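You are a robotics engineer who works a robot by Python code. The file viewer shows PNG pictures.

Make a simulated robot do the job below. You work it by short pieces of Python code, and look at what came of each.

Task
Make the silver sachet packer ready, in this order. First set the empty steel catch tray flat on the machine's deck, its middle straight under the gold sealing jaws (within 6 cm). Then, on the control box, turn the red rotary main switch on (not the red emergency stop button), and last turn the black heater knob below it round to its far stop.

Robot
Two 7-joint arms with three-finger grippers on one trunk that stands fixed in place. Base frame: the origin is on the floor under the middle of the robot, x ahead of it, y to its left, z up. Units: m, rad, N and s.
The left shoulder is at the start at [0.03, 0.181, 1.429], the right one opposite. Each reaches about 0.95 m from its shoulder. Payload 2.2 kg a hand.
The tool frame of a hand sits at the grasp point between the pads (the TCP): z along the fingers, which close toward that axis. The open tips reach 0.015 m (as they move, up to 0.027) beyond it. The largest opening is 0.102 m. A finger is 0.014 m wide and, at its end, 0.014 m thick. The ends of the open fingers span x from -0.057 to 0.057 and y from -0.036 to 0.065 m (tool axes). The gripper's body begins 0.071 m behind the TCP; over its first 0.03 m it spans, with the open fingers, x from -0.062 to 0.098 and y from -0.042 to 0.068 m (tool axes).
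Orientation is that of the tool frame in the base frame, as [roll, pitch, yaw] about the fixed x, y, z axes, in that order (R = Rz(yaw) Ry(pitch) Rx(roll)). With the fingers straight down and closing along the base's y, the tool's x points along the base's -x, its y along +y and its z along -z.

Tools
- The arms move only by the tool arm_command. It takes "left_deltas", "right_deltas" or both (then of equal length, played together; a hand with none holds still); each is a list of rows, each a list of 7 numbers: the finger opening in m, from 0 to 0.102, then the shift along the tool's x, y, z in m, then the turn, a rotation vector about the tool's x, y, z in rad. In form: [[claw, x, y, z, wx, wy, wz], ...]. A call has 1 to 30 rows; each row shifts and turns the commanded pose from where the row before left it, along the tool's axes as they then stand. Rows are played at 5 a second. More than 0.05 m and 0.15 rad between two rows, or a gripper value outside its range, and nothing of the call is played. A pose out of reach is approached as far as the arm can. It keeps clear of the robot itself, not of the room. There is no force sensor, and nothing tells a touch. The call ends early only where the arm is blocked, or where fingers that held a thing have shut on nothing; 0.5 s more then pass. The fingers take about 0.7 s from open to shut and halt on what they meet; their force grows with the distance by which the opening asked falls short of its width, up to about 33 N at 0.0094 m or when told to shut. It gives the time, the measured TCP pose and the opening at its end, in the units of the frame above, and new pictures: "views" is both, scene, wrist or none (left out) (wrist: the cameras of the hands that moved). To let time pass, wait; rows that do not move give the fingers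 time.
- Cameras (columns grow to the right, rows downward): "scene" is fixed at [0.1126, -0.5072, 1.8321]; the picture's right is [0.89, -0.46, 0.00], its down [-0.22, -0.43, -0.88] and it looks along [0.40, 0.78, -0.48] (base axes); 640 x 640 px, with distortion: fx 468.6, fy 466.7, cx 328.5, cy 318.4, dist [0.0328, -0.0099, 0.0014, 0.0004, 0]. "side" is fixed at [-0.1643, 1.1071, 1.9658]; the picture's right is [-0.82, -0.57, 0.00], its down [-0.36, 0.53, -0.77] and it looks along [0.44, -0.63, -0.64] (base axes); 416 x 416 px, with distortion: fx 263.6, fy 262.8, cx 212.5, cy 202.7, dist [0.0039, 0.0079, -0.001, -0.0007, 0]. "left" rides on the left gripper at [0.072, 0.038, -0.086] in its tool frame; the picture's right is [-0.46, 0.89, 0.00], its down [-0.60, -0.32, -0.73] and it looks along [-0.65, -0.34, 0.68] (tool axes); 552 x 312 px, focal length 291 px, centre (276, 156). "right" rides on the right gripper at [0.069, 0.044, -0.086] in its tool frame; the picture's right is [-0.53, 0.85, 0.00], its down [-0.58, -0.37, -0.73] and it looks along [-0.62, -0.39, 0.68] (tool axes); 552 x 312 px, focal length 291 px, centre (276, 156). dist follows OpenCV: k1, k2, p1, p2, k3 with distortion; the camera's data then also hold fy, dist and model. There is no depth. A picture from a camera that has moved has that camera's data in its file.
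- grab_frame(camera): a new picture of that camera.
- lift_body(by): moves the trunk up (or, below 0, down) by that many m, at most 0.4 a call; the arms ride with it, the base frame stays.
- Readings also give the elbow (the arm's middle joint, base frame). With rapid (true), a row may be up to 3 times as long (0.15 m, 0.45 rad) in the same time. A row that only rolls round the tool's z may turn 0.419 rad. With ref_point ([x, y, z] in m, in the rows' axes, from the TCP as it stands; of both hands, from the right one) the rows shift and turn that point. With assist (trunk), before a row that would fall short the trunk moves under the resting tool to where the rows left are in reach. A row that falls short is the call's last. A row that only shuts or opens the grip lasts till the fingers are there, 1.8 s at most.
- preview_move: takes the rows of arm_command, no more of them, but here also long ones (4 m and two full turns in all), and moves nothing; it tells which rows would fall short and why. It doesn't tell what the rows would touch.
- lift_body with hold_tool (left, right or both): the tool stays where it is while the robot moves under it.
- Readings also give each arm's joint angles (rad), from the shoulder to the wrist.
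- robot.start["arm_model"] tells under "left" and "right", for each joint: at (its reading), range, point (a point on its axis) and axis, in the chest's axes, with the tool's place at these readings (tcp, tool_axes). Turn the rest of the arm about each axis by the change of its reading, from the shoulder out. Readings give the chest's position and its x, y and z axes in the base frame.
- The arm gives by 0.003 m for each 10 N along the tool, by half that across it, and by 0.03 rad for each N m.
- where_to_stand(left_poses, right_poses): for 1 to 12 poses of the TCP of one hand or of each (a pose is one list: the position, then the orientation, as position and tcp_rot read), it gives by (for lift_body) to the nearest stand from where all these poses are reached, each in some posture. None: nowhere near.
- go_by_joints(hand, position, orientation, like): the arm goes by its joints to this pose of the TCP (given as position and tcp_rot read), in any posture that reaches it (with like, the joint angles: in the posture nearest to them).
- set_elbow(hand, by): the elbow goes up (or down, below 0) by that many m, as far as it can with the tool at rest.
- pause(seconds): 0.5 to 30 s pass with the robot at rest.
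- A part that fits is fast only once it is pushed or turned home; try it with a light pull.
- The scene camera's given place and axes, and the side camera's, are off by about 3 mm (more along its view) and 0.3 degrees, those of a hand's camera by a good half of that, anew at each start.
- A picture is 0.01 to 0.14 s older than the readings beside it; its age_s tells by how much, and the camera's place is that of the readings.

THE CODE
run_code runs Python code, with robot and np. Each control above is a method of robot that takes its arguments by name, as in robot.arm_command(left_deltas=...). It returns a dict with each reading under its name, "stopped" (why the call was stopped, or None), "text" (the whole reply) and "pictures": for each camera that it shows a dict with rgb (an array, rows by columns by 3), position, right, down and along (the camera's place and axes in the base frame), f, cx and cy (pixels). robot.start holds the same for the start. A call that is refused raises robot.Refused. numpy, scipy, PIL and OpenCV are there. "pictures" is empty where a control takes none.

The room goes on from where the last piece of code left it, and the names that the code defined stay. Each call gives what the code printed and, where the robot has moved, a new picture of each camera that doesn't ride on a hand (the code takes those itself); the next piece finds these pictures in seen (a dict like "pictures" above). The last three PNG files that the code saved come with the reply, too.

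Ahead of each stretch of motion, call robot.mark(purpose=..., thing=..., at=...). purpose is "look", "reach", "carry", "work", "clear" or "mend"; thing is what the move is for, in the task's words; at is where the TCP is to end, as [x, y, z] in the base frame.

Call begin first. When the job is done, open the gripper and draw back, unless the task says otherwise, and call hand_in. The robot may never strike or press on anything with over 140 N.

Request:
begin()

```text
The code runs in /workdir/runs/start0.
time_s: 0.0
left_position: [0.1549, 0.4715, 1.6704]
left_tcp_rot: [-3.14, -0.002, -3.141]
left_grip_width: 0.1004
left_joint angles: [0.721, -0.382, -0.131, 1.625, -0.267, 1.787, -0.81]
left_elbow: [-0.0642, 0.2256, 1.7937]
right_position: [0.3431, 0.0226, 1.733]
right_tcp_rot: [-3.14, -0.001, 3.141]
right_grip_width: 0.0998
right_joint angles: [-0.878, 0.431, -0.255, 1.255, -0.241, 1.972, 0.812]
right_elbow: [0.125, -0.1919, 1.7954]
trunk travel left (down, up): [-0.513, 0.027]
chest position: [0.003, 0.0015, 1.4267]
chest axes: [[1.0, 0.0, -0.0013], [0.0, 1.0, -0.0012], [0.0013, 0.0012, 1.0]]
at 0 s; pictures: scene, side
```

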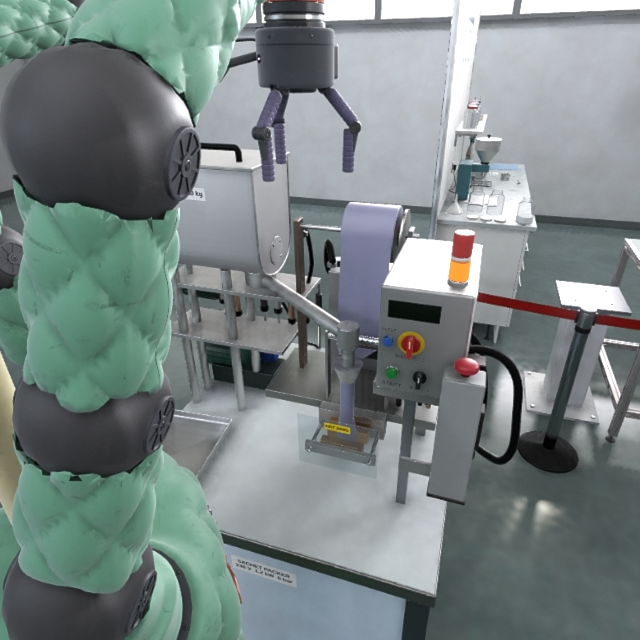

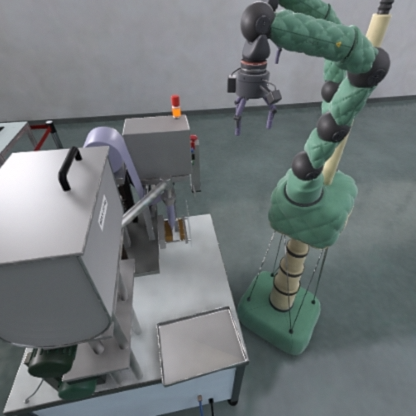

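```python
import cv2, json
from PIL import Image
print(robot.start.keys())
print({k:v for k,v in robot.start.items() if k not in ('pictures','text')})
P={}
for c in ['scene','side','left','right']:
    r=robot.grab_frame(camera=c)
    p=r['pictures'][c]
    P[c]=p
    print(c,{k:v for k,v in p.items() if k!='rgb'})
P0=dict(P)
def save(p,name,s=2,box=None):
    im=Image.fromarray(np.asarray(p['rgb']).astype(np.uint8))
    if box: im=im.crop(box)
    im=im.resize((int(im.width*s),int(im.height*s)),Image.BICUBIC)
    im.save(name)
save(P['left'],'l.png');save(P['right'],'r.png');save(P['side'],'s.png',3)
```

```text
dict_keys(['stopped', 'text', 'time_s', 'left_position', 'left_tcp_rot', 'left_grip_width', 'left_joint angles', 'left_elbow', 'right_position', 'right_tcp_rot', 'right_grip_width', 'right_joint angles', 'right_elbow', 'trunk travel left (down, up)', 'chest position', 'chest axes', 'pictures', 'arm_model'])
{'stopped': None, 'time_s': 0.0, 'left_position': [0.1549, 0.4715, 1.6704], 'left_tcp_rot': [-3.14, -0.002, -3.141], 'left_grip_width': 0.1004, 'left_joint angles': [0.721, -0.382, -0.131, 1.625, -0.267, 1.787, -0.81], 'left_elbow': [-0.0642, 0.2256, 1.7937], 'right_position': [0.3431, 0.0226, 1.733], 'right_tcp_rot': [-3.14, -0.001, 3.141], 'right_grip_width': 0.0998, 'right_joint angles': [-0.878, 0.431, -0.255, 1.255, -0.241, 1.972, 0.812], 'right_elbow': [0.125, -0.1919, 1.7954], 'trunk travel left (down, up)': [-0.513, 0.027], 'chest position': [0.003, 0.0015, 1.4267], 'chest axes': [[1.0, 0.0, -0.0013], [0.0, 1.0, -0.0012], [0.0013, 0.0012, 1.0]], 'arm_model': {'left': {'at': [0.72117, -0.38293, -0.13107, 1.62455, -0.26669, 1.78652, -0.81071], 'range': [[-2.25147, 2.25147], [-1.46608, 2.05949], [-0.45379, 1.65806], [0.03491, 2.56563], [-2.86234, 2.86234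], [-2.00713, 2.00713], [-3.00197, 3.00197]], 'point': [[0.0283, 0.1223, -0.1558], [0.0281, 0.1796, 0.0016], [-0.0246, 0.1955, 0.1805], [-0.0691, 0.2211, 0.3645], [-0.0075, 0.3005, 0.4242], [0.1506, 0.4668, 0.475], [0.1507, 0.4669, 0.405]], 'axis': [[-0.0012, 0.3418, 0.9398], [-0.6599, 0.7058, -0.2576], [-0.6599, 0.7058, -0.2576], [-0.6599, 0.7058, -0.2576], [-0.6726, -0.7077, -0.2162], [-0.7248, 0.6889, -0.0003], [-0.0017, -0.0014, 1.0]], 'slides': [False, False, False, False, False, False, False], 'tcp': [0.151, 0.4671, 0.2465], 'tool_axes': [[-1.0, -0.0001, -0.0017], [-0.0001, 1.0, 0.0014], [0.0017, 0.0014, -1.0]]}, 'right': {'at': [-0.87703, 0.43179, -0.25395, 1.25472, -0.24051, 1.9717, 0.8121], 'range': [[-2.25147, 2.25147], [-1.46608, 2.05949], [-0.45379, 1.65806], [0.03491, 2.56563], [-2.86234, 2.86234], [-2.00713, 2.00713], [-3.00197, 3.00197]], 'point': [[0.0283, -0.1253, -0.1561], [0.0281, -0.1829, 0.0012], [0.078, -0.1848, 0.1816], [0.1229, -0.195, 0.367], [0.1894, -0.1379, 0.4443], [0.3381, 0.019, 0.5365], [0.3383, 0.0191, 0.4665]], 'axis': [[0.0012, 0.344, -0.939], [-0.7692, 0.6004, 0.2189], [-0.7692, 0.6004, 0.2189], [-0.7692, 0.6004, 0.2189], [0.6328, 0.6676, 0.3922], [-0.7257, 0.688, -0.0002], [0.0016, 0.0014, -1.0]], 'slides': [False, False, False, False, False, False, False], 'tcp': [0.3385, 0.0193, 0.308], 'tool_axes': [[-1.0, 0.0, -0.0016], [0.0, 1.0, 0.0014], [0.0016, 0.0014, -1.0]]}}}
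scene {'position': array([ 0.1126, -0.5072,  1.8321]), 'right': array([ 0.8897, -0.4566,  0.    ]), 'down': array([-0.2203, -0.4292, -0.876 ]), 'along': array([ 0.4   ,  0.7793, -0.4824]), 'f': 468.6, 'cx': 328.5, 'cy': 318.4, 'fy': 466.7, 'dist': array([ 0.0328, -0.0099,  0.0014,  0.0004,  0.    ]), 'model': 'radial', 'age_s': 0.083}
side {'position': array([-0.1643,  1.1071,  1.9658]), 'right': array([-0.8232, -0.5677,  0.    ]), 'down': array([-0.3642,  0.5281, -0.7671]), 'along': array([ 0.4355, -0.6315, -0.6415]), 'f': 263.6, 'cx': 212.5, 'cy': 202.7, 'fy': 262.8, 'dist': array([ 0.0039,  0.0079, -0.001 , -0.0007,  0.    ]), 'model': 'radial', 'age_s': 0.081}
left {'position': array([0.0828, 0.5075, 1.758 ]), 'right': array([ 0.4646,  0.8855, -0.0016]), 'down': array([ 0.6051, -0.3162,  0.7306]), 'along': array([ 0.6465, -0.3404, -0.6828]), 'f': 290.7, 'cx': 276.0, 'cy': 156.0, 'age_s': 0.026}
right {'position': array([0.2736, 0.0667, 1.819 ]), 'right': array([ 0.5352,  0.8447, -0.0012]), 'down': array([ 0.578 , -0.3651,  0.7298]), 'along': array([ 0.6161, -0.3913, -0.6836]), 'f': 290.7, 'cx': 276.0, 'cy': 156.0, 'age_s': 0.031}
at 0 s; pictures: l.png, r.png, s.png
```

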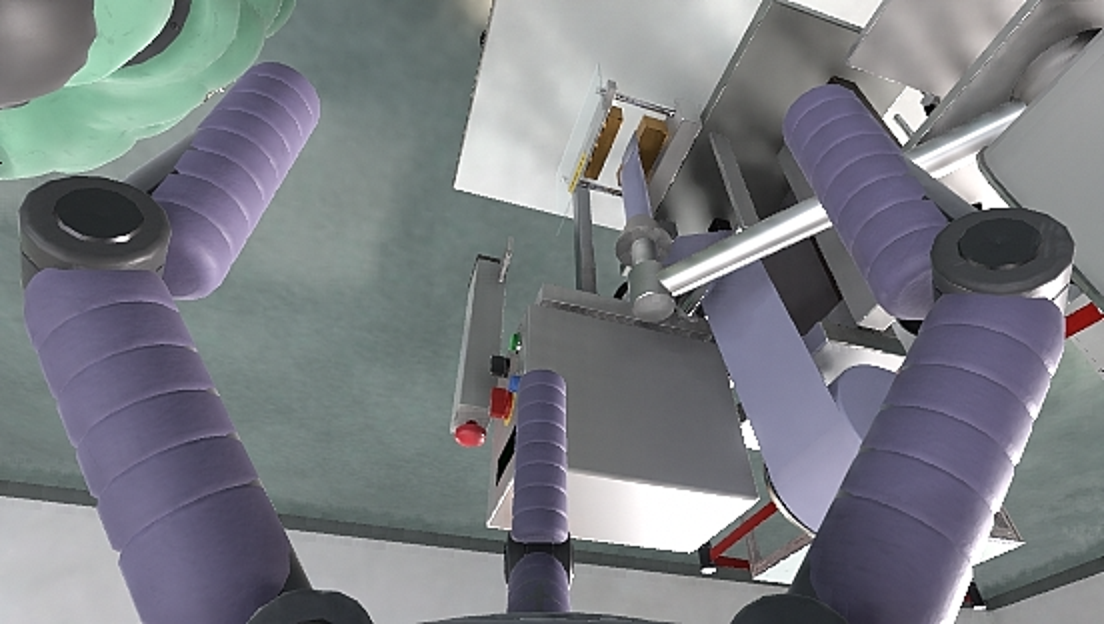

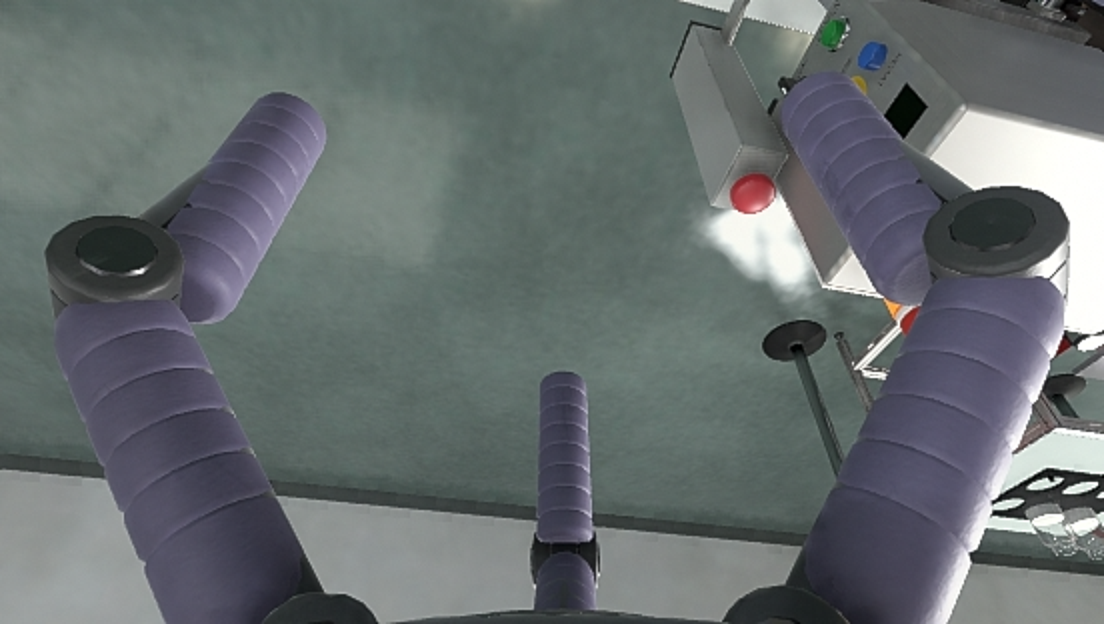

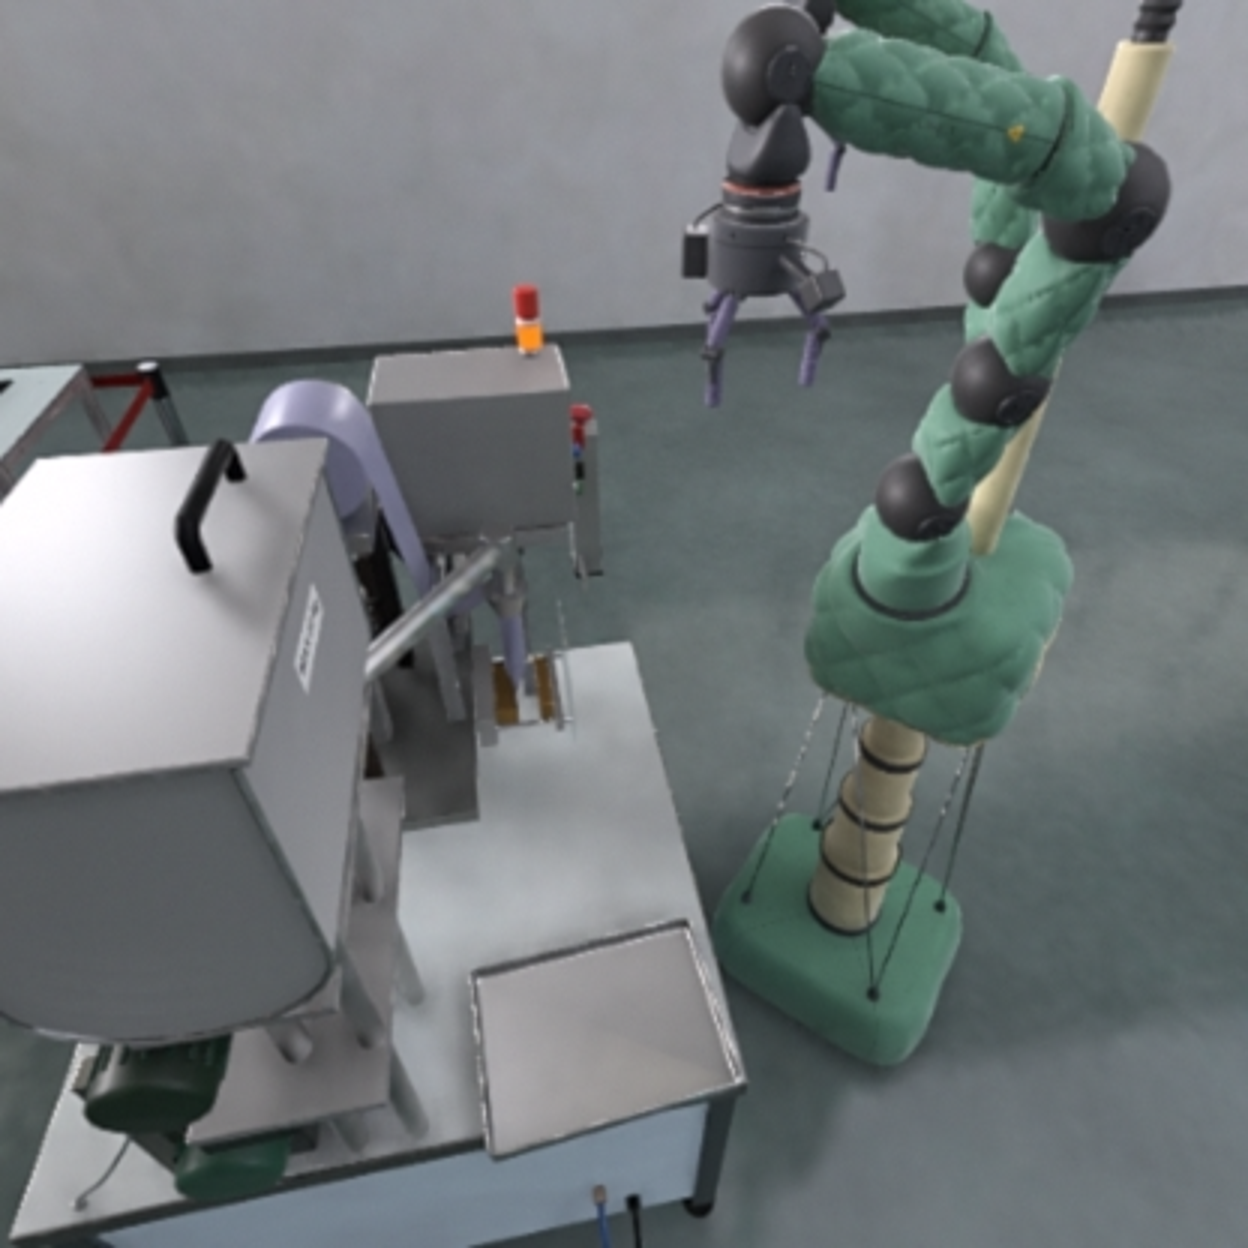

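```python
def avg(c,n=6):
    ps=[robot.grab_frame(camera=c)['pictures'][c] for _ in range(n)]
    p=dict(ps[0]); p['rgb']=np.mean([q['rgb'].astype(float) for q in ps],0)
    return p
for c in P0: P0[c]=avg(c)
from PIL import ImageDraw
def crop(p,name,box,s=6,step=10,marks=None,grid=False):
    im=Image.fromarray(np.asarray(p['rgb']).clip(0,255).astype(np.uint8)).crop(box)
    im=im.resize((int(im.width*s),int(im.height*s)),Image.BICUBIC)
    d=ImageDraw.Draw(im)
    for x in range((box[0]//step+1)*step,box[2],step):
        X=(x-box[0]+.5)*s
        d.line([(X,0),(X,8)],fill=(255,255,0)); d.text((X+2,8),str(x),fill=(255,0,0))
    for y in range((box[1]//step+1)*step,box[3],step):
        Y=(y-box[1]+.5)*s
        d.line([(0,Y),(8,Y)],fill=(255,255,0)); d.text((10,Y-4),str(y),fill=(255,0,0))
    if marks is not None:
        for m in marks:
            X=(m[0]-box[0]+.5)*s;Y=(m[1]-box[1]+.5)*s
            d.line([(X-5,Y),(X+5,Y)],fill=(255,0,255));d.line([(X,Y-5),(X,Y+5)],fill=(255,0,255))
    im.save(name)
crop(P0['scene'],'a.png',(360,280,500,420),8)
crop(P0['scene'],'b.png',(150,340,470,620),4,20)
crop(P0['side'],'c.png',(130,190,270,400),6)
```

```text
at 0 s; pictures: a.png, b.png, c.png
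```

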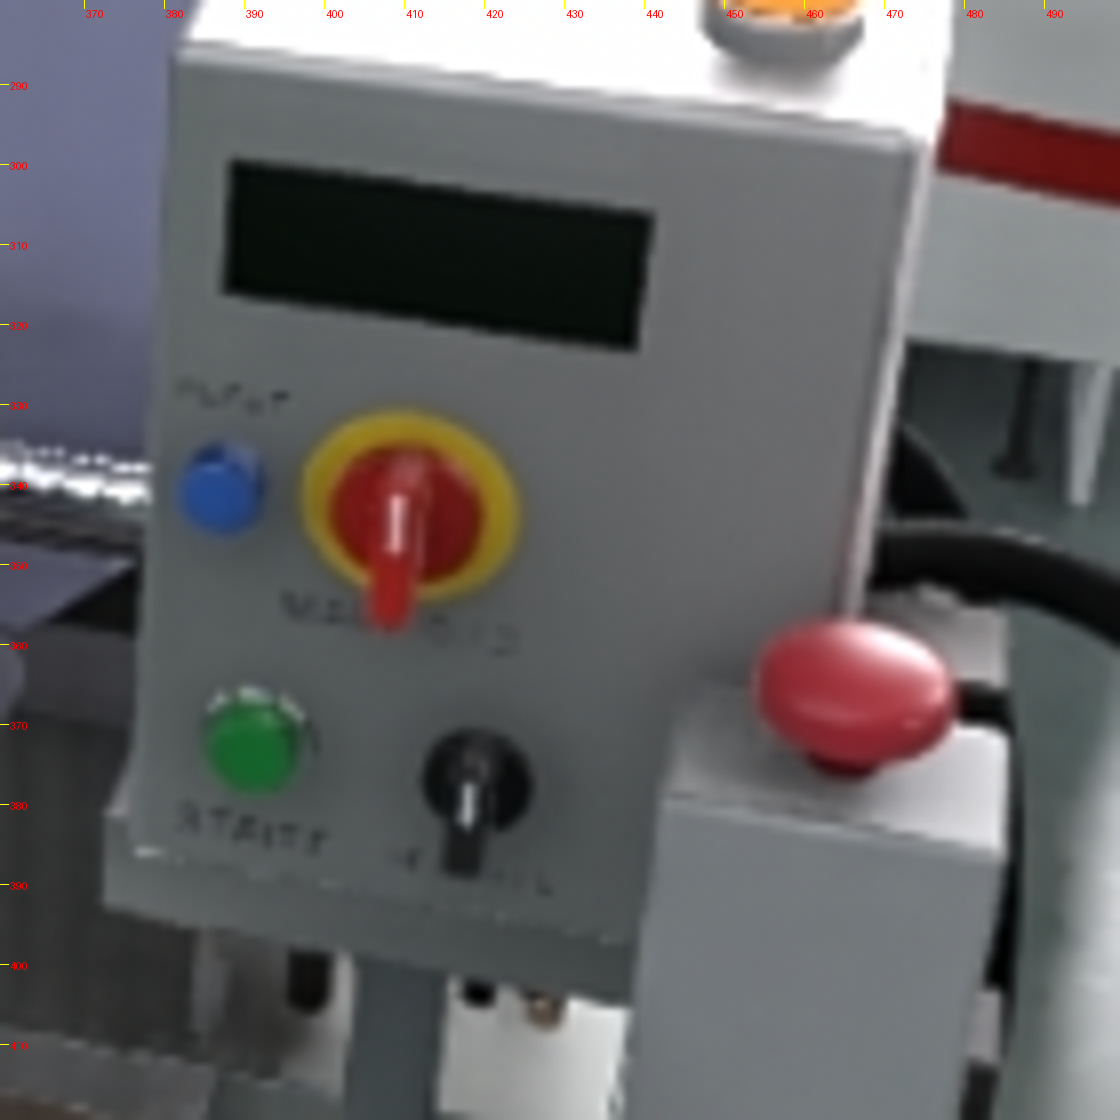

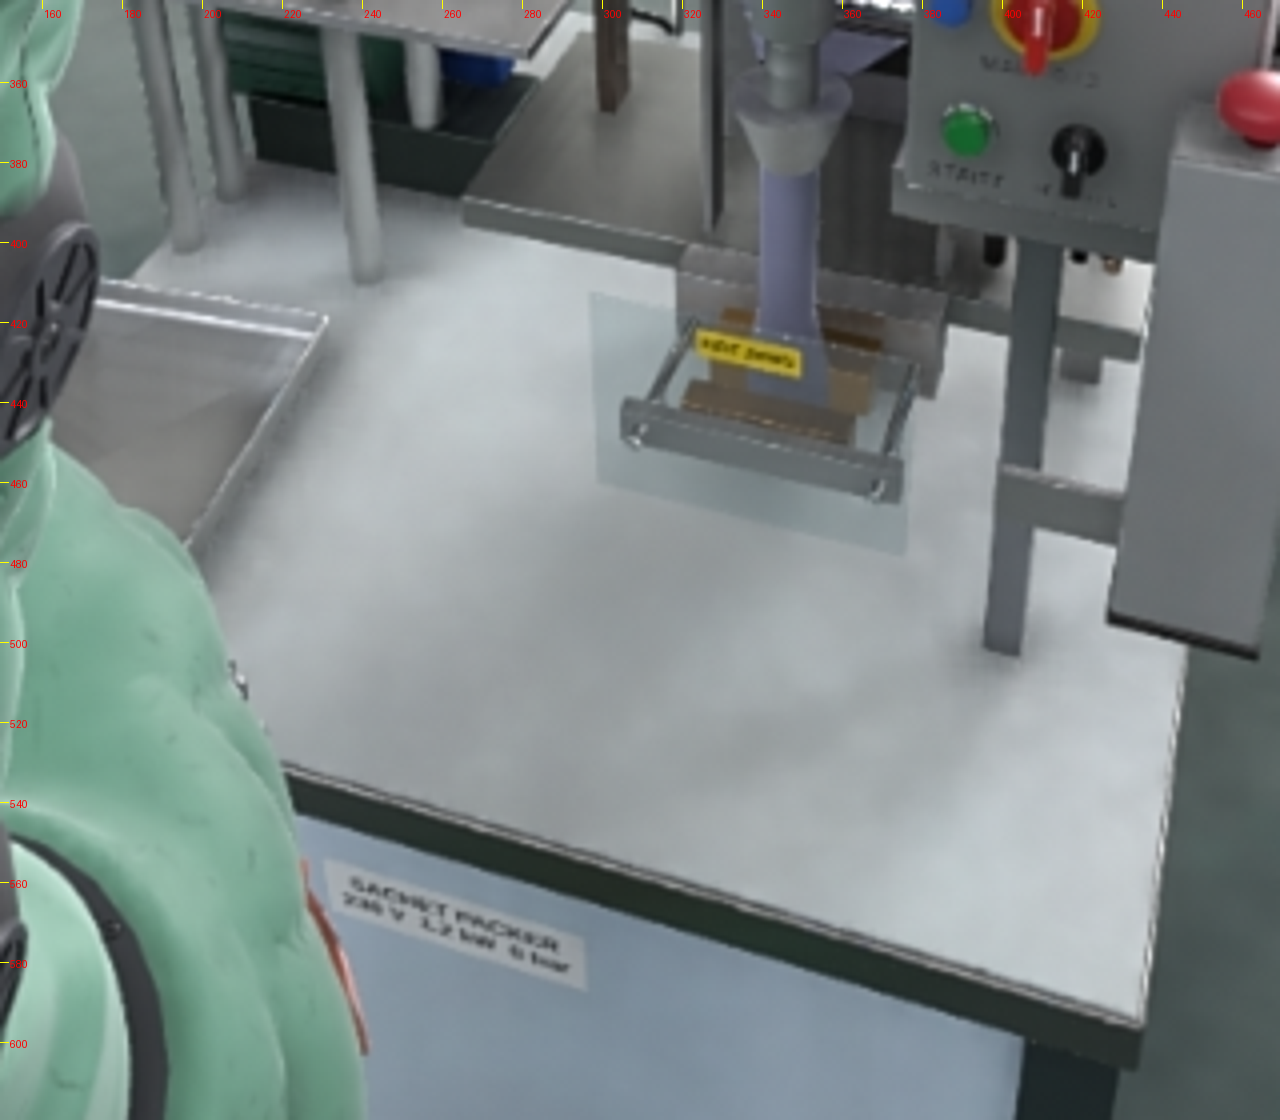

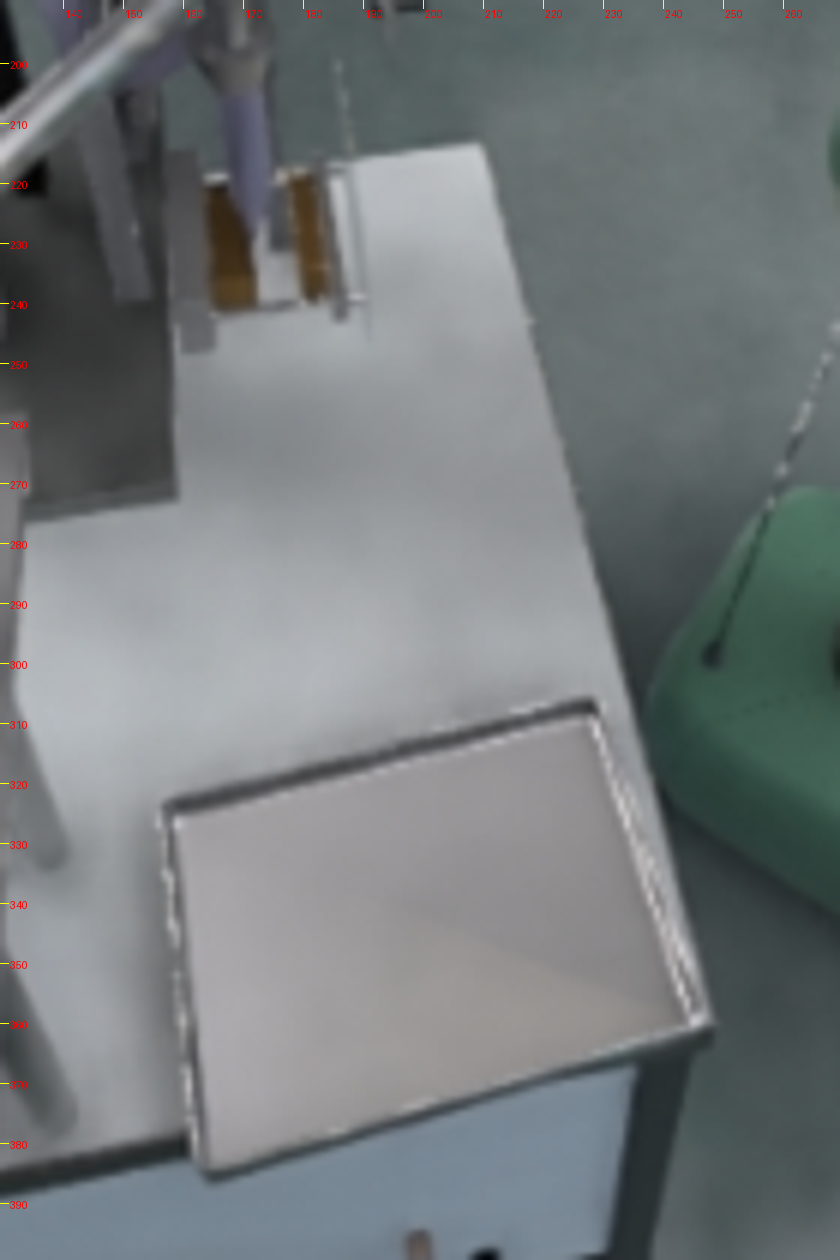

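```python
np.set_printoptions(precision=4,suppress=True,linewidth=150)
from scipy.spatial.transform import Rotation as Ro, Slerp
def KD(p):
    return np.array([[p['f'],0,p['cx']],[0,p.get('fy',p['f']),p['cy']],[0,0,1.]]), np.array(p.get('dist',np.zeros(5)),float)
def ray(p,u,v):
    K,D=KD(p)
    x,y=cv2.undistortPoints(np.array([[[u,v]]],float),K,D)[0,0]
    d=x*np.array(p['right'])+y*np.array(p['down'])+np.array(p['along'])
    return np.array(p['position']),d/np.linalg.norm(d)
def proj(p,X):
    X=np.atleast_2d(np.array(X,float))
    K,D=KD(p)
    R=np.array([p['right'],p['down'],p['along']])
    Xc=(X-p['position'])@R.T
    return cv2.projectPoints(Xc,np.zeros(3),np.zeros(3),K,D)[0][:,0]
def tri(*obs):
    A=np.zeros((3,3));b=np.zeros(3);rs=[]
    for p,u,v in obs:
        o,d=ray(p,u,v);M=np.eye(3)-np.outer(d,d);A+=M;b+=M@o;rs.append((o,M))
    X=np.linalg.solve(A,b)
    return X,np.array([np.linalg.norm(M@(X-o)) for o,M in rs])
def onz(p,u,v,z):
    o,d=ray(p,u,v);return o+d*(z-o[2])/d[2]
def onpl(p,u,v,q,n):
    o,d=ray(p,u,v);return o+d*((q-o)@n)/(d@n)
S,D,L,Rr=P0['scene'],P0['side'],P0['left'],P0['right']
print('deck FR',tri((S,435,595),(D,210,213.3),(L,227.3,93.7)))
print('tray BR',tri((S,231,418.8),(D,157,323.3)))
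print('estop',tri((S,466.5,365),(L,235,216),(Rr,376,96)))
print('green',tri((S,391,373),(L,256.5,171),(Rr,415.5,17)))
print('blue',tri((S,386.7,341.2),(Rr,435,27)))
print('box top FL',tri((S,382,285.5),(D,189.3,129),(L,243.5,263),(Rr,483,52)))
crop(L,'a.png',(260,10,380,130),9)
crop(L,'b.png',(210,110,330,280),7)
crop(Rr,'c.png',(320,0,500,160),7)
```

```text
deck FR (array([ 0.6399, -0.0247,  0.7046]), array([0.0058, 0.0022, 0.0058]))
tray BR (array([0.3857, 0.7725, 0.7343]), array([0.0025, 0.0025]))
estop (array([0.6974, 0.0494, 1.3018]), array([0.007 , 0.0056, 0.0021]))
green (array([0.6096, 0.1713, 1.2372]), array([0.0034, 0.0035, 0.0016]))
blue (array([0.6019, 0.1828, 1.3151]), array([0.002, 0.002]))
box top FL (array([0.5838, 0.1866, 1.4622]), array([0.0136, 0.0308, 0.0462, 0.0138]))
at 0 s; pictures: a.png, b.png, c.png
```

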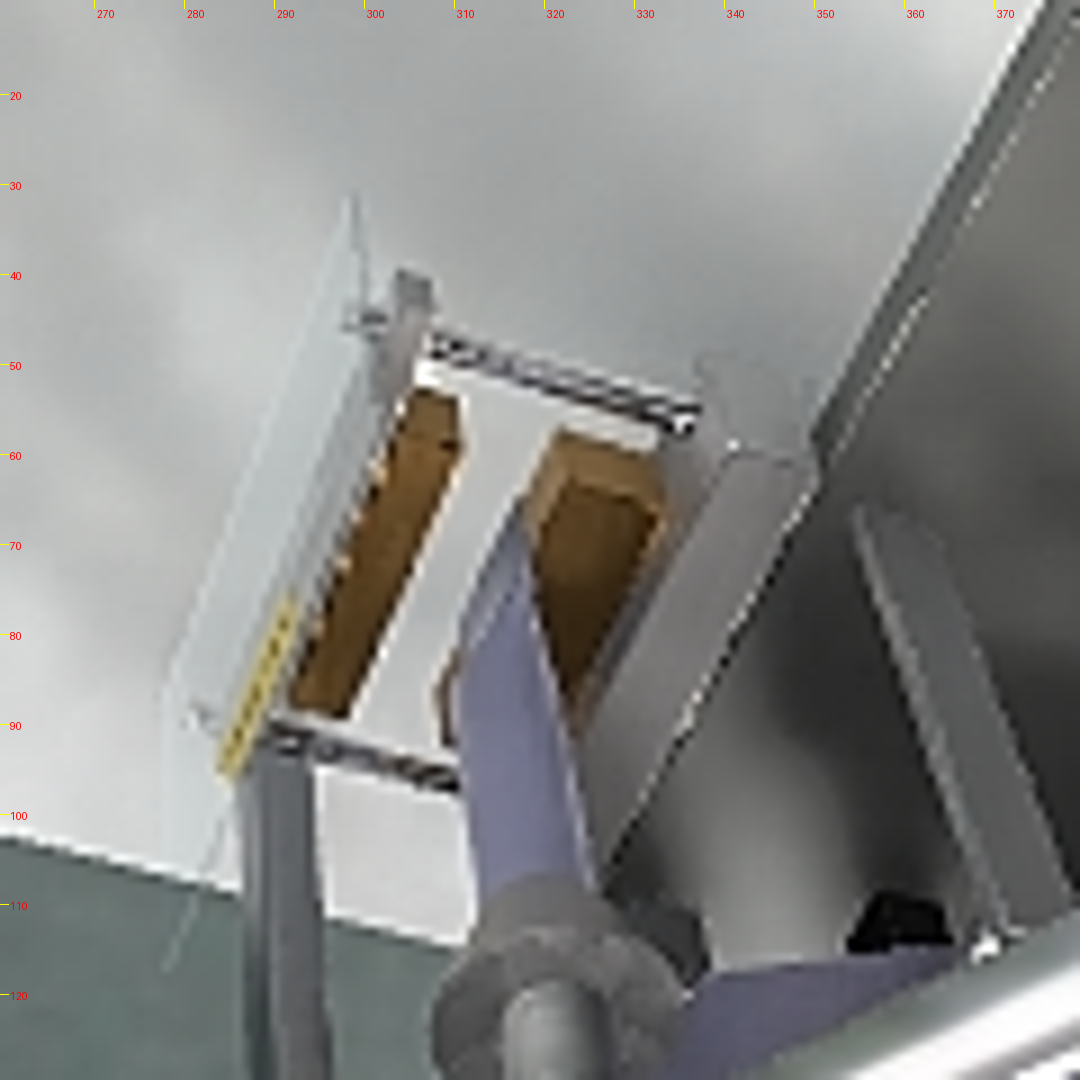

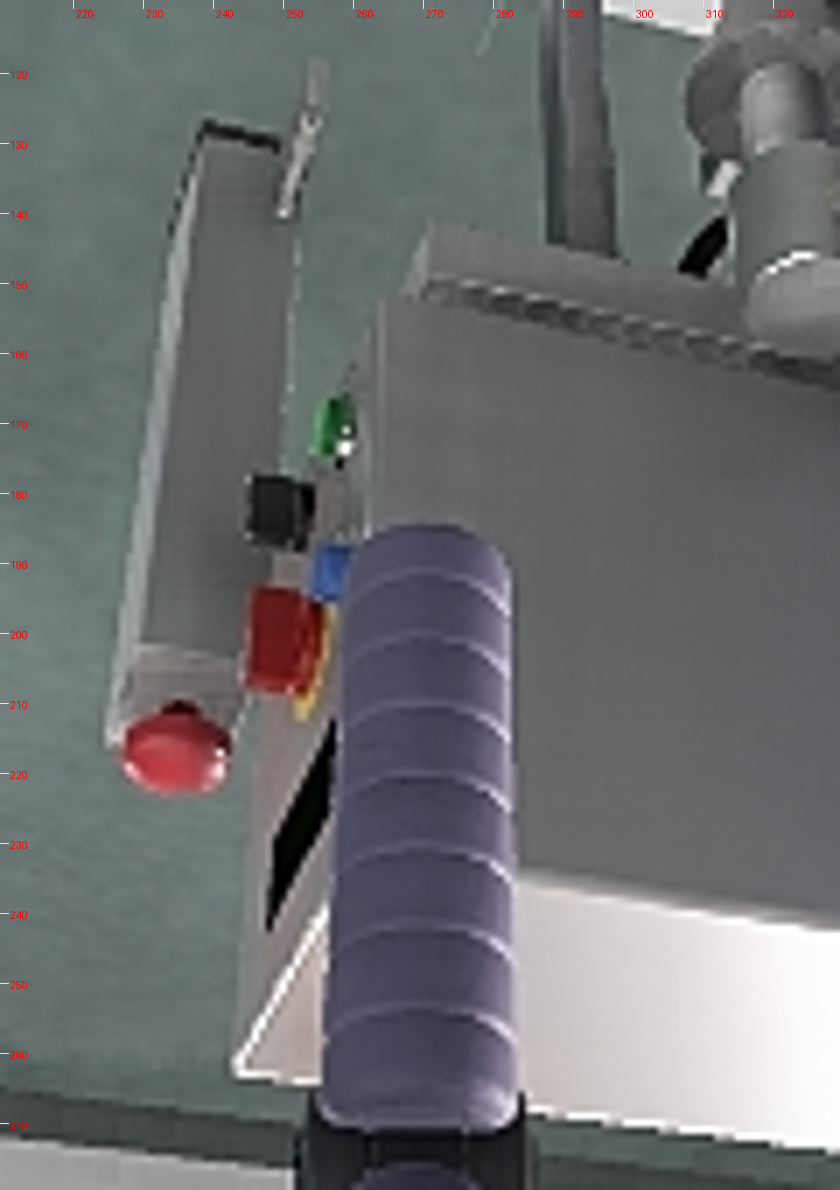

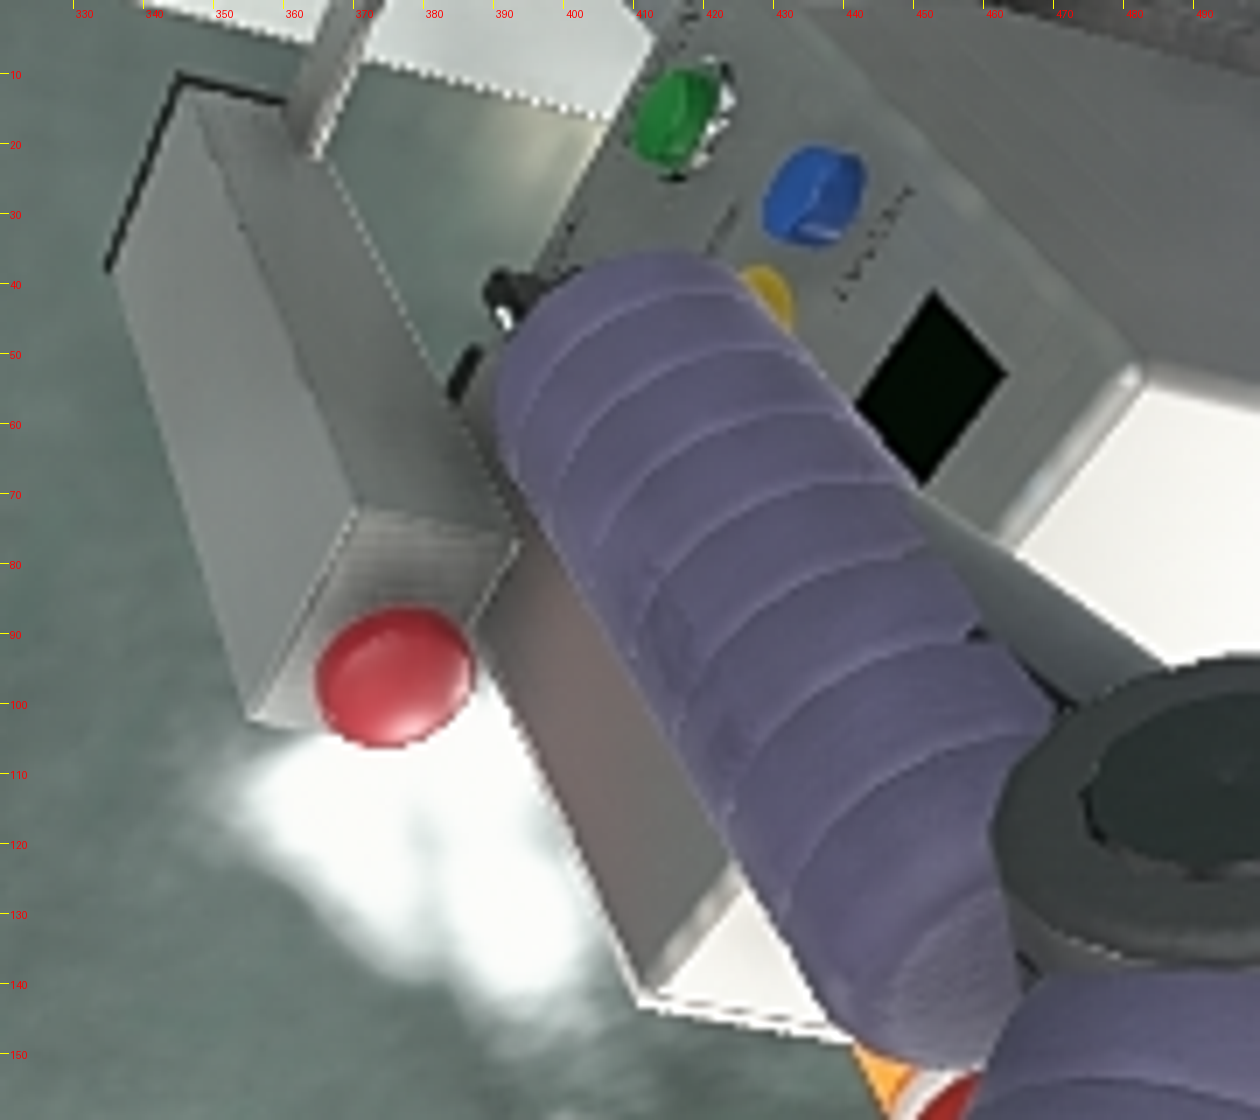

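```python
pts={}
def T(n,*o):
    X,e=tri(*o);pts[n]=X;print(n,X,e)
T('boxFL',(S,382,285.5),(D,189.3,129),(Rr,482,52.5))
T('boxFR',(S,475,297),(D,186,115.3),(L,243,263),(Rr,410.5,143))
T('dispBL',(S,387.3,316),(Rr,453,41))
T('dispTL',(S,388.2,299.2),(Rr,463.3,53))
T('dispTR',(S,441.3,306),(L,247.7,242.5))
T('label',(S,336.5,427.5),(L,288.7,86))
T('guardTL',(S,297,412.5),(L,277.5,85))
T('guardBL',(S,299,460),(L,299,31),(D,191,246))
T('guardTR',(S,386,426),(L,278,117),(D,186,199.5))
T('boltL',(S,308.5,448.5),(L,298.5,45),(D,190,239.3))
T('boltR',(S,368.3,461.5),(L,281.5,89),(D,187,217.5))
T('frontjawTL',(S,321.5,434.5),(L,311,59),(D,179.5,234.3))
T('plateFL',(S,265.5,390),(D,159,270.5))
T('blockTL',(S,318.7,407),(L,341.3,59.7))
T('estopboxTFL',(S,443,378.5),(Rr,370.5,72.3),(L,228.5,201.5))
T('estopboxTFR',(S,485,386.5),(Rr,354.5,102),(L,224.5,216))
T('estopboxBFL',(S,426.3,494.5),(Rr,345,10),(L,238.3,126.7))
zd=0.70
for z in (0.70,0.71):
  print(z)
  for n,(p,u,v) in dict(FR=(S,435,595),F2=(S,220,530),FRd=(D,210,213.3),Fd2=(D,236,307),FRl=(L,227.3,93.7),Fl2=(L,248,0),R2=(S,446,502),postFL=(S,395.3,501.3),postFR=(S,404.3,503.3),leg=(S,241,408),legd=(D,137.5,332),Ld=(D,130,384),Ld2=(D,160,378)).items():
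    print(n,onz(p,u,v,z))
for z in (0.73,0.735):
  tc=np.array([onz(D,u,v,z) for u,v in [(156.3,323.2),(228.7,305.7),(248.3,360),(162.5,384.5)]])
  print(tc,np.linalg.norm(tc-np.roll(tc,1,0),axis=1),tc.mean(0))
  print([onz(S,u,v,z) for u,v in[(231.3,418.7),(175,409.3),(197,475)]])
```

```text
boxFL [0.594  0.202  1.4372] [0.0027 0.0018 0.0015]
boxFR [0.7186 0.0744 1.4368] [0.0045 0.0047 0.001  0.0014]
dispBL [0.6039 0.1895 1.3716] [0.002 0.002]
dispTL [0.6031 0.1888 1.4108] [0.0017 0.0017]
dispTR [0.6758 0.1141 1.4097] [0.0041 0.0041]
label [0.55   0.3072 0.9968] [0.0046 0.0046]
guardTL [0.4558 0.3092 1.0952] [0.011 0.011]
guardBL [0.4748 0.3844 0.8499] [0.0027 0.0062 0.0035]
guardTR [0.636  0.2279 1.0146] [0.0204 0.0097 0.0107]
boltL [0.4953 0.3719 0.8885] [0.008  0.0042 0.004 ]
boltR [0.613  0.2515 0.8945] [0.0086 0.0059 0.0029]
frontjawTL [0.548  0.3899 0.9068] [0.0034 0.0049 0.0015]
plateFL [0.4727 0.634  0.9219] [0.004 0.004]
blockTL [0.5805 0.4748 0.9298] [0.0043 0.0043]
estopboxTFL [0.6492 0.0574 1.2813] [0.006  0.0024 0.0057]
estopboxTFR [0.7054 0.002  1.2809] [0.0051 0.003  0.0029]
estopboxBFL [0.6471 0.0582 0.9557] [0.0071 0.0026 0.006 ]
0.7
FR [ 0.6485 -0.0221  0.7   ]
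F2 [0.2377 0.3865 0.7   ]
FRd [ 0.6425 -0.0314  0.7   ]
Fd2 [0.1266 0.4749 0.7   ]
FRl [ 0.6363 -0.0233  0.7   ]
Fl2 [0.3555 0.2555 0.7   ]
R2 [0.8481 0.1774 0.7   ]
postFL [0.718  0.2459 0.7   ]
postFR [0.7372 0.2283 0.7   ]
leg [0.4472 0.8551 0.7   ]
legd [0.4448 0.8452 0.7   ]
Ld [0.3135 1.008  0.7   ]
Ld2 [0.2271 0.9233 0.7   ]
0.71
FR [ 0.6438 -0.0264  0.71  ]
F2 [0.2366 0.3786 0.71  ]
FRd [ 0.6361 -0.0224  0.71  ]
Fd2 [0.1243 0.4799 0.71  ]
FRl [ 0.6311 -0.0183  0.71  ]
Fl2 [0.3529 0.2579 0.71  ]
R2 [0.8416 0.1714 0.71  ]
postFL [0.7126 0.2392 0.71  ]
postFR [0.7317 0.2218 0.71  ]
leg [0.4442 0.843  0.71  ]
legd [0.44   0.8473 0.71  ]
Ld [0.3098 1.0088 0.71  ]
Ld2 [0.224  0.9247 0.71  ]
[[ 0.3879  0.7729  0.73  ]
 [ 0.1531  0.5046  0.73  ]
 [-0.0455  0.666   0.73  ]
 [ 0.194   0.9384  0.73  ]] [0.255  0.3565 0.2559 0.3627] [0.1724 0.7205 0.73  ]
[array([0.3904, 0.779 , 0.73  ]), array([0.2263, 0.9212, 0.73  ]), array([0.2244, 0.5799, 0.73  ])]
[[ 0.3857  0.7742  0.735 ]
 [ 0.1518  0.5071  0.735 ]
 [-0.046   0.6678  0.735 ]
 [ 0.1925  0.9391  0.735 ]] [0.254  0.355  0.2549 0.3613] [0.171  0.7221 0.735 ]
[array([0.3891, 0.7731, 0.735 ]), array([0.2257, 0.9147, 0.735 ]), array([0.2238, 0.575 , 0.735 ])]
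at 0 s; pictures: none, as the robot has not moved
```

```python
a=np.radians(-44.8)
U=np.array([np.cos(a),np.sin(a),0]);V=np.array([-np.sin(a),np.cos(a),0]);Z=np.array([0,0,1.])
M=np.array([U,V,Z])
def m2b(u,v,z): return np.array([u,v,z])@M
def b2m(X): return np.asarray(X)@M.T
for k,v in pts.items(): print(k,b2m(v))
print('tray',b2m(tc))
for n,(u,v) in dict(fjTLb=(311,59),fjTRb=(298,89.5),fjTRf=(291.5,88),rjTL=(322,62.5),rjTLb=(333.5,65.5),rjR=(308,88)).items(): print(n,b2m(onz(L,u,v,0.907)))
X,e=tri((S,348,326),(L,326.5,153),(D,168,180));print('tube top',b2m(X),e)
X,e=tri((S,253,169),(D,108.5,156));print('hopper',b2m(X),e)
X,e=tri((S,196,194),(D,103,204));print('hopper label',b2m(X),e)
def Rax(y,z):
    y=np.array(y,float);z=np.array(z,float);z/=np.linalg.norm(z);y-=z*(y@z);y/=np.linalg.norm(y)
    return np.array([np.cross(y,z),y,z]).T
def rpy(R): return Ro.from_matrix(R).as_euler('xyz')
def Rm(r): return Ro.from_euler('xyz',r).as_matrix()
def pose(p,R): return [float(x) for x in list(p)+list(rpy(R))]
ta=np.radians(48.8);TV=np.array([np.cos(ta),np.sin(ta),0])
g=(tc[1]+tc[2])/2;g[2]=0.735
lp=[pose(g,Rax(TV,-Z)),pose(g+[0,0,.15],Rax(TV,-Z)),pose(m2b(-0.1,0.48,0.77),Rax(V,-Z)),pose(m2b(0.171,0.51,0.735),Rax(V,-Z))]
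rp=[pose(m2b(0.34,0.53,1.315),Rax(U,V)),pose(m2b(0.34,0.53,1.315),Rax(-Z,V)),pose(m2b(0.37,0.53,1.24),Rax(U,V)),pose(m2b(0.37,0.43,1.24),Rax(-U,V))]
print(robot.where_to_stand(left_poses=lp)['text'])
print(robot.where_to_stand(right_poses=rp)['text'])
print(robot.where_to_stand(left_poses=lp,right_poses=rp)['text'])
crop(S,'a.png',(160,130,420,420),4,20)
crop(S,'b.png',(165,400,245,490),12,10)
crop(D,'c.png',(150,298,255,392),11,10)
```

```text
boxFL [0.2792 0.5619 1.4372]
boxFR [0.4575 0.5591 1.4368]
dispBL [0.295  0.56   1.3716]
dispTL [0.2949 0.5589 1.4108]
dispTR [0.3992 0.5572 1.4097]
label [0.1738 0.6055 0.9968]
guardTL [0.1055 0.5405 1.0952]
guardBL [0.0661 0.6073 0.8499]
guardTR [0.2907 0.6099 1.0146]
boltL [0.0894 0.6129 0.8885]
boltR [0.2577 0.6104 0.8945]
frontjawTL [0.1141 0.6628 0.9068]
plateFL [-0.1113  0.783   0.9219]
blockTL [0.0773 0.7459 0.9298]
estopboxTFL [0.4202 0.4982 1.2813]
estopboxTFR [0.4992 0.4985 1.2809]
estopboxBFL [0.4181 0.4973 0.9557]
tray [[-0.2719  0.8211  0.735 ]
 [-0.2496  0.4668  0.735 ]
 [-0.5032  0.4414  0.735 ]
 [-0.5251  0.802   0.735 ]]
fjTLb [0.1103 0.6587 0.907 ]
fjTRb [0.2289 0.6588 0.907 ]
fjTRf [0.2298 0.6355 0.907 ]
rjTL [0.1111 0.6968 0.907 ]
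rjTLb [0.1099 0.7364 0.907 ]
rjR [0.2131 0.6895 0.907 ]
tube top [0.1722 0.695  1.2461] [0.0091 0.0037 0.0127]
hopper [-0.1372  0.8558  1.5718] [0.0145 0.0145]
hopper label [-0.3103  0.8586  1.5069] [0.0012 0.0012]
code5:22: UserWarning: Gimbal lock detected. Setting third angle to zero since it is not possible to uniquely determine all angles.
  rp=[pose(m2b(0.34,0.53,1.315),Rax(U,V)),pose(m2b(0.34,0.53,1.315),Rax(-Z,V)),pose(m2b(0.37,0.53,1.24),Rax(U,V)),pose(m2b(0.37,0.43,1.24),Rax(-U,V))]
by: -0.1
by: 0.0
by: -0.1
at 0 s; pictures: scene, side, a.png, b.png, c.png
```

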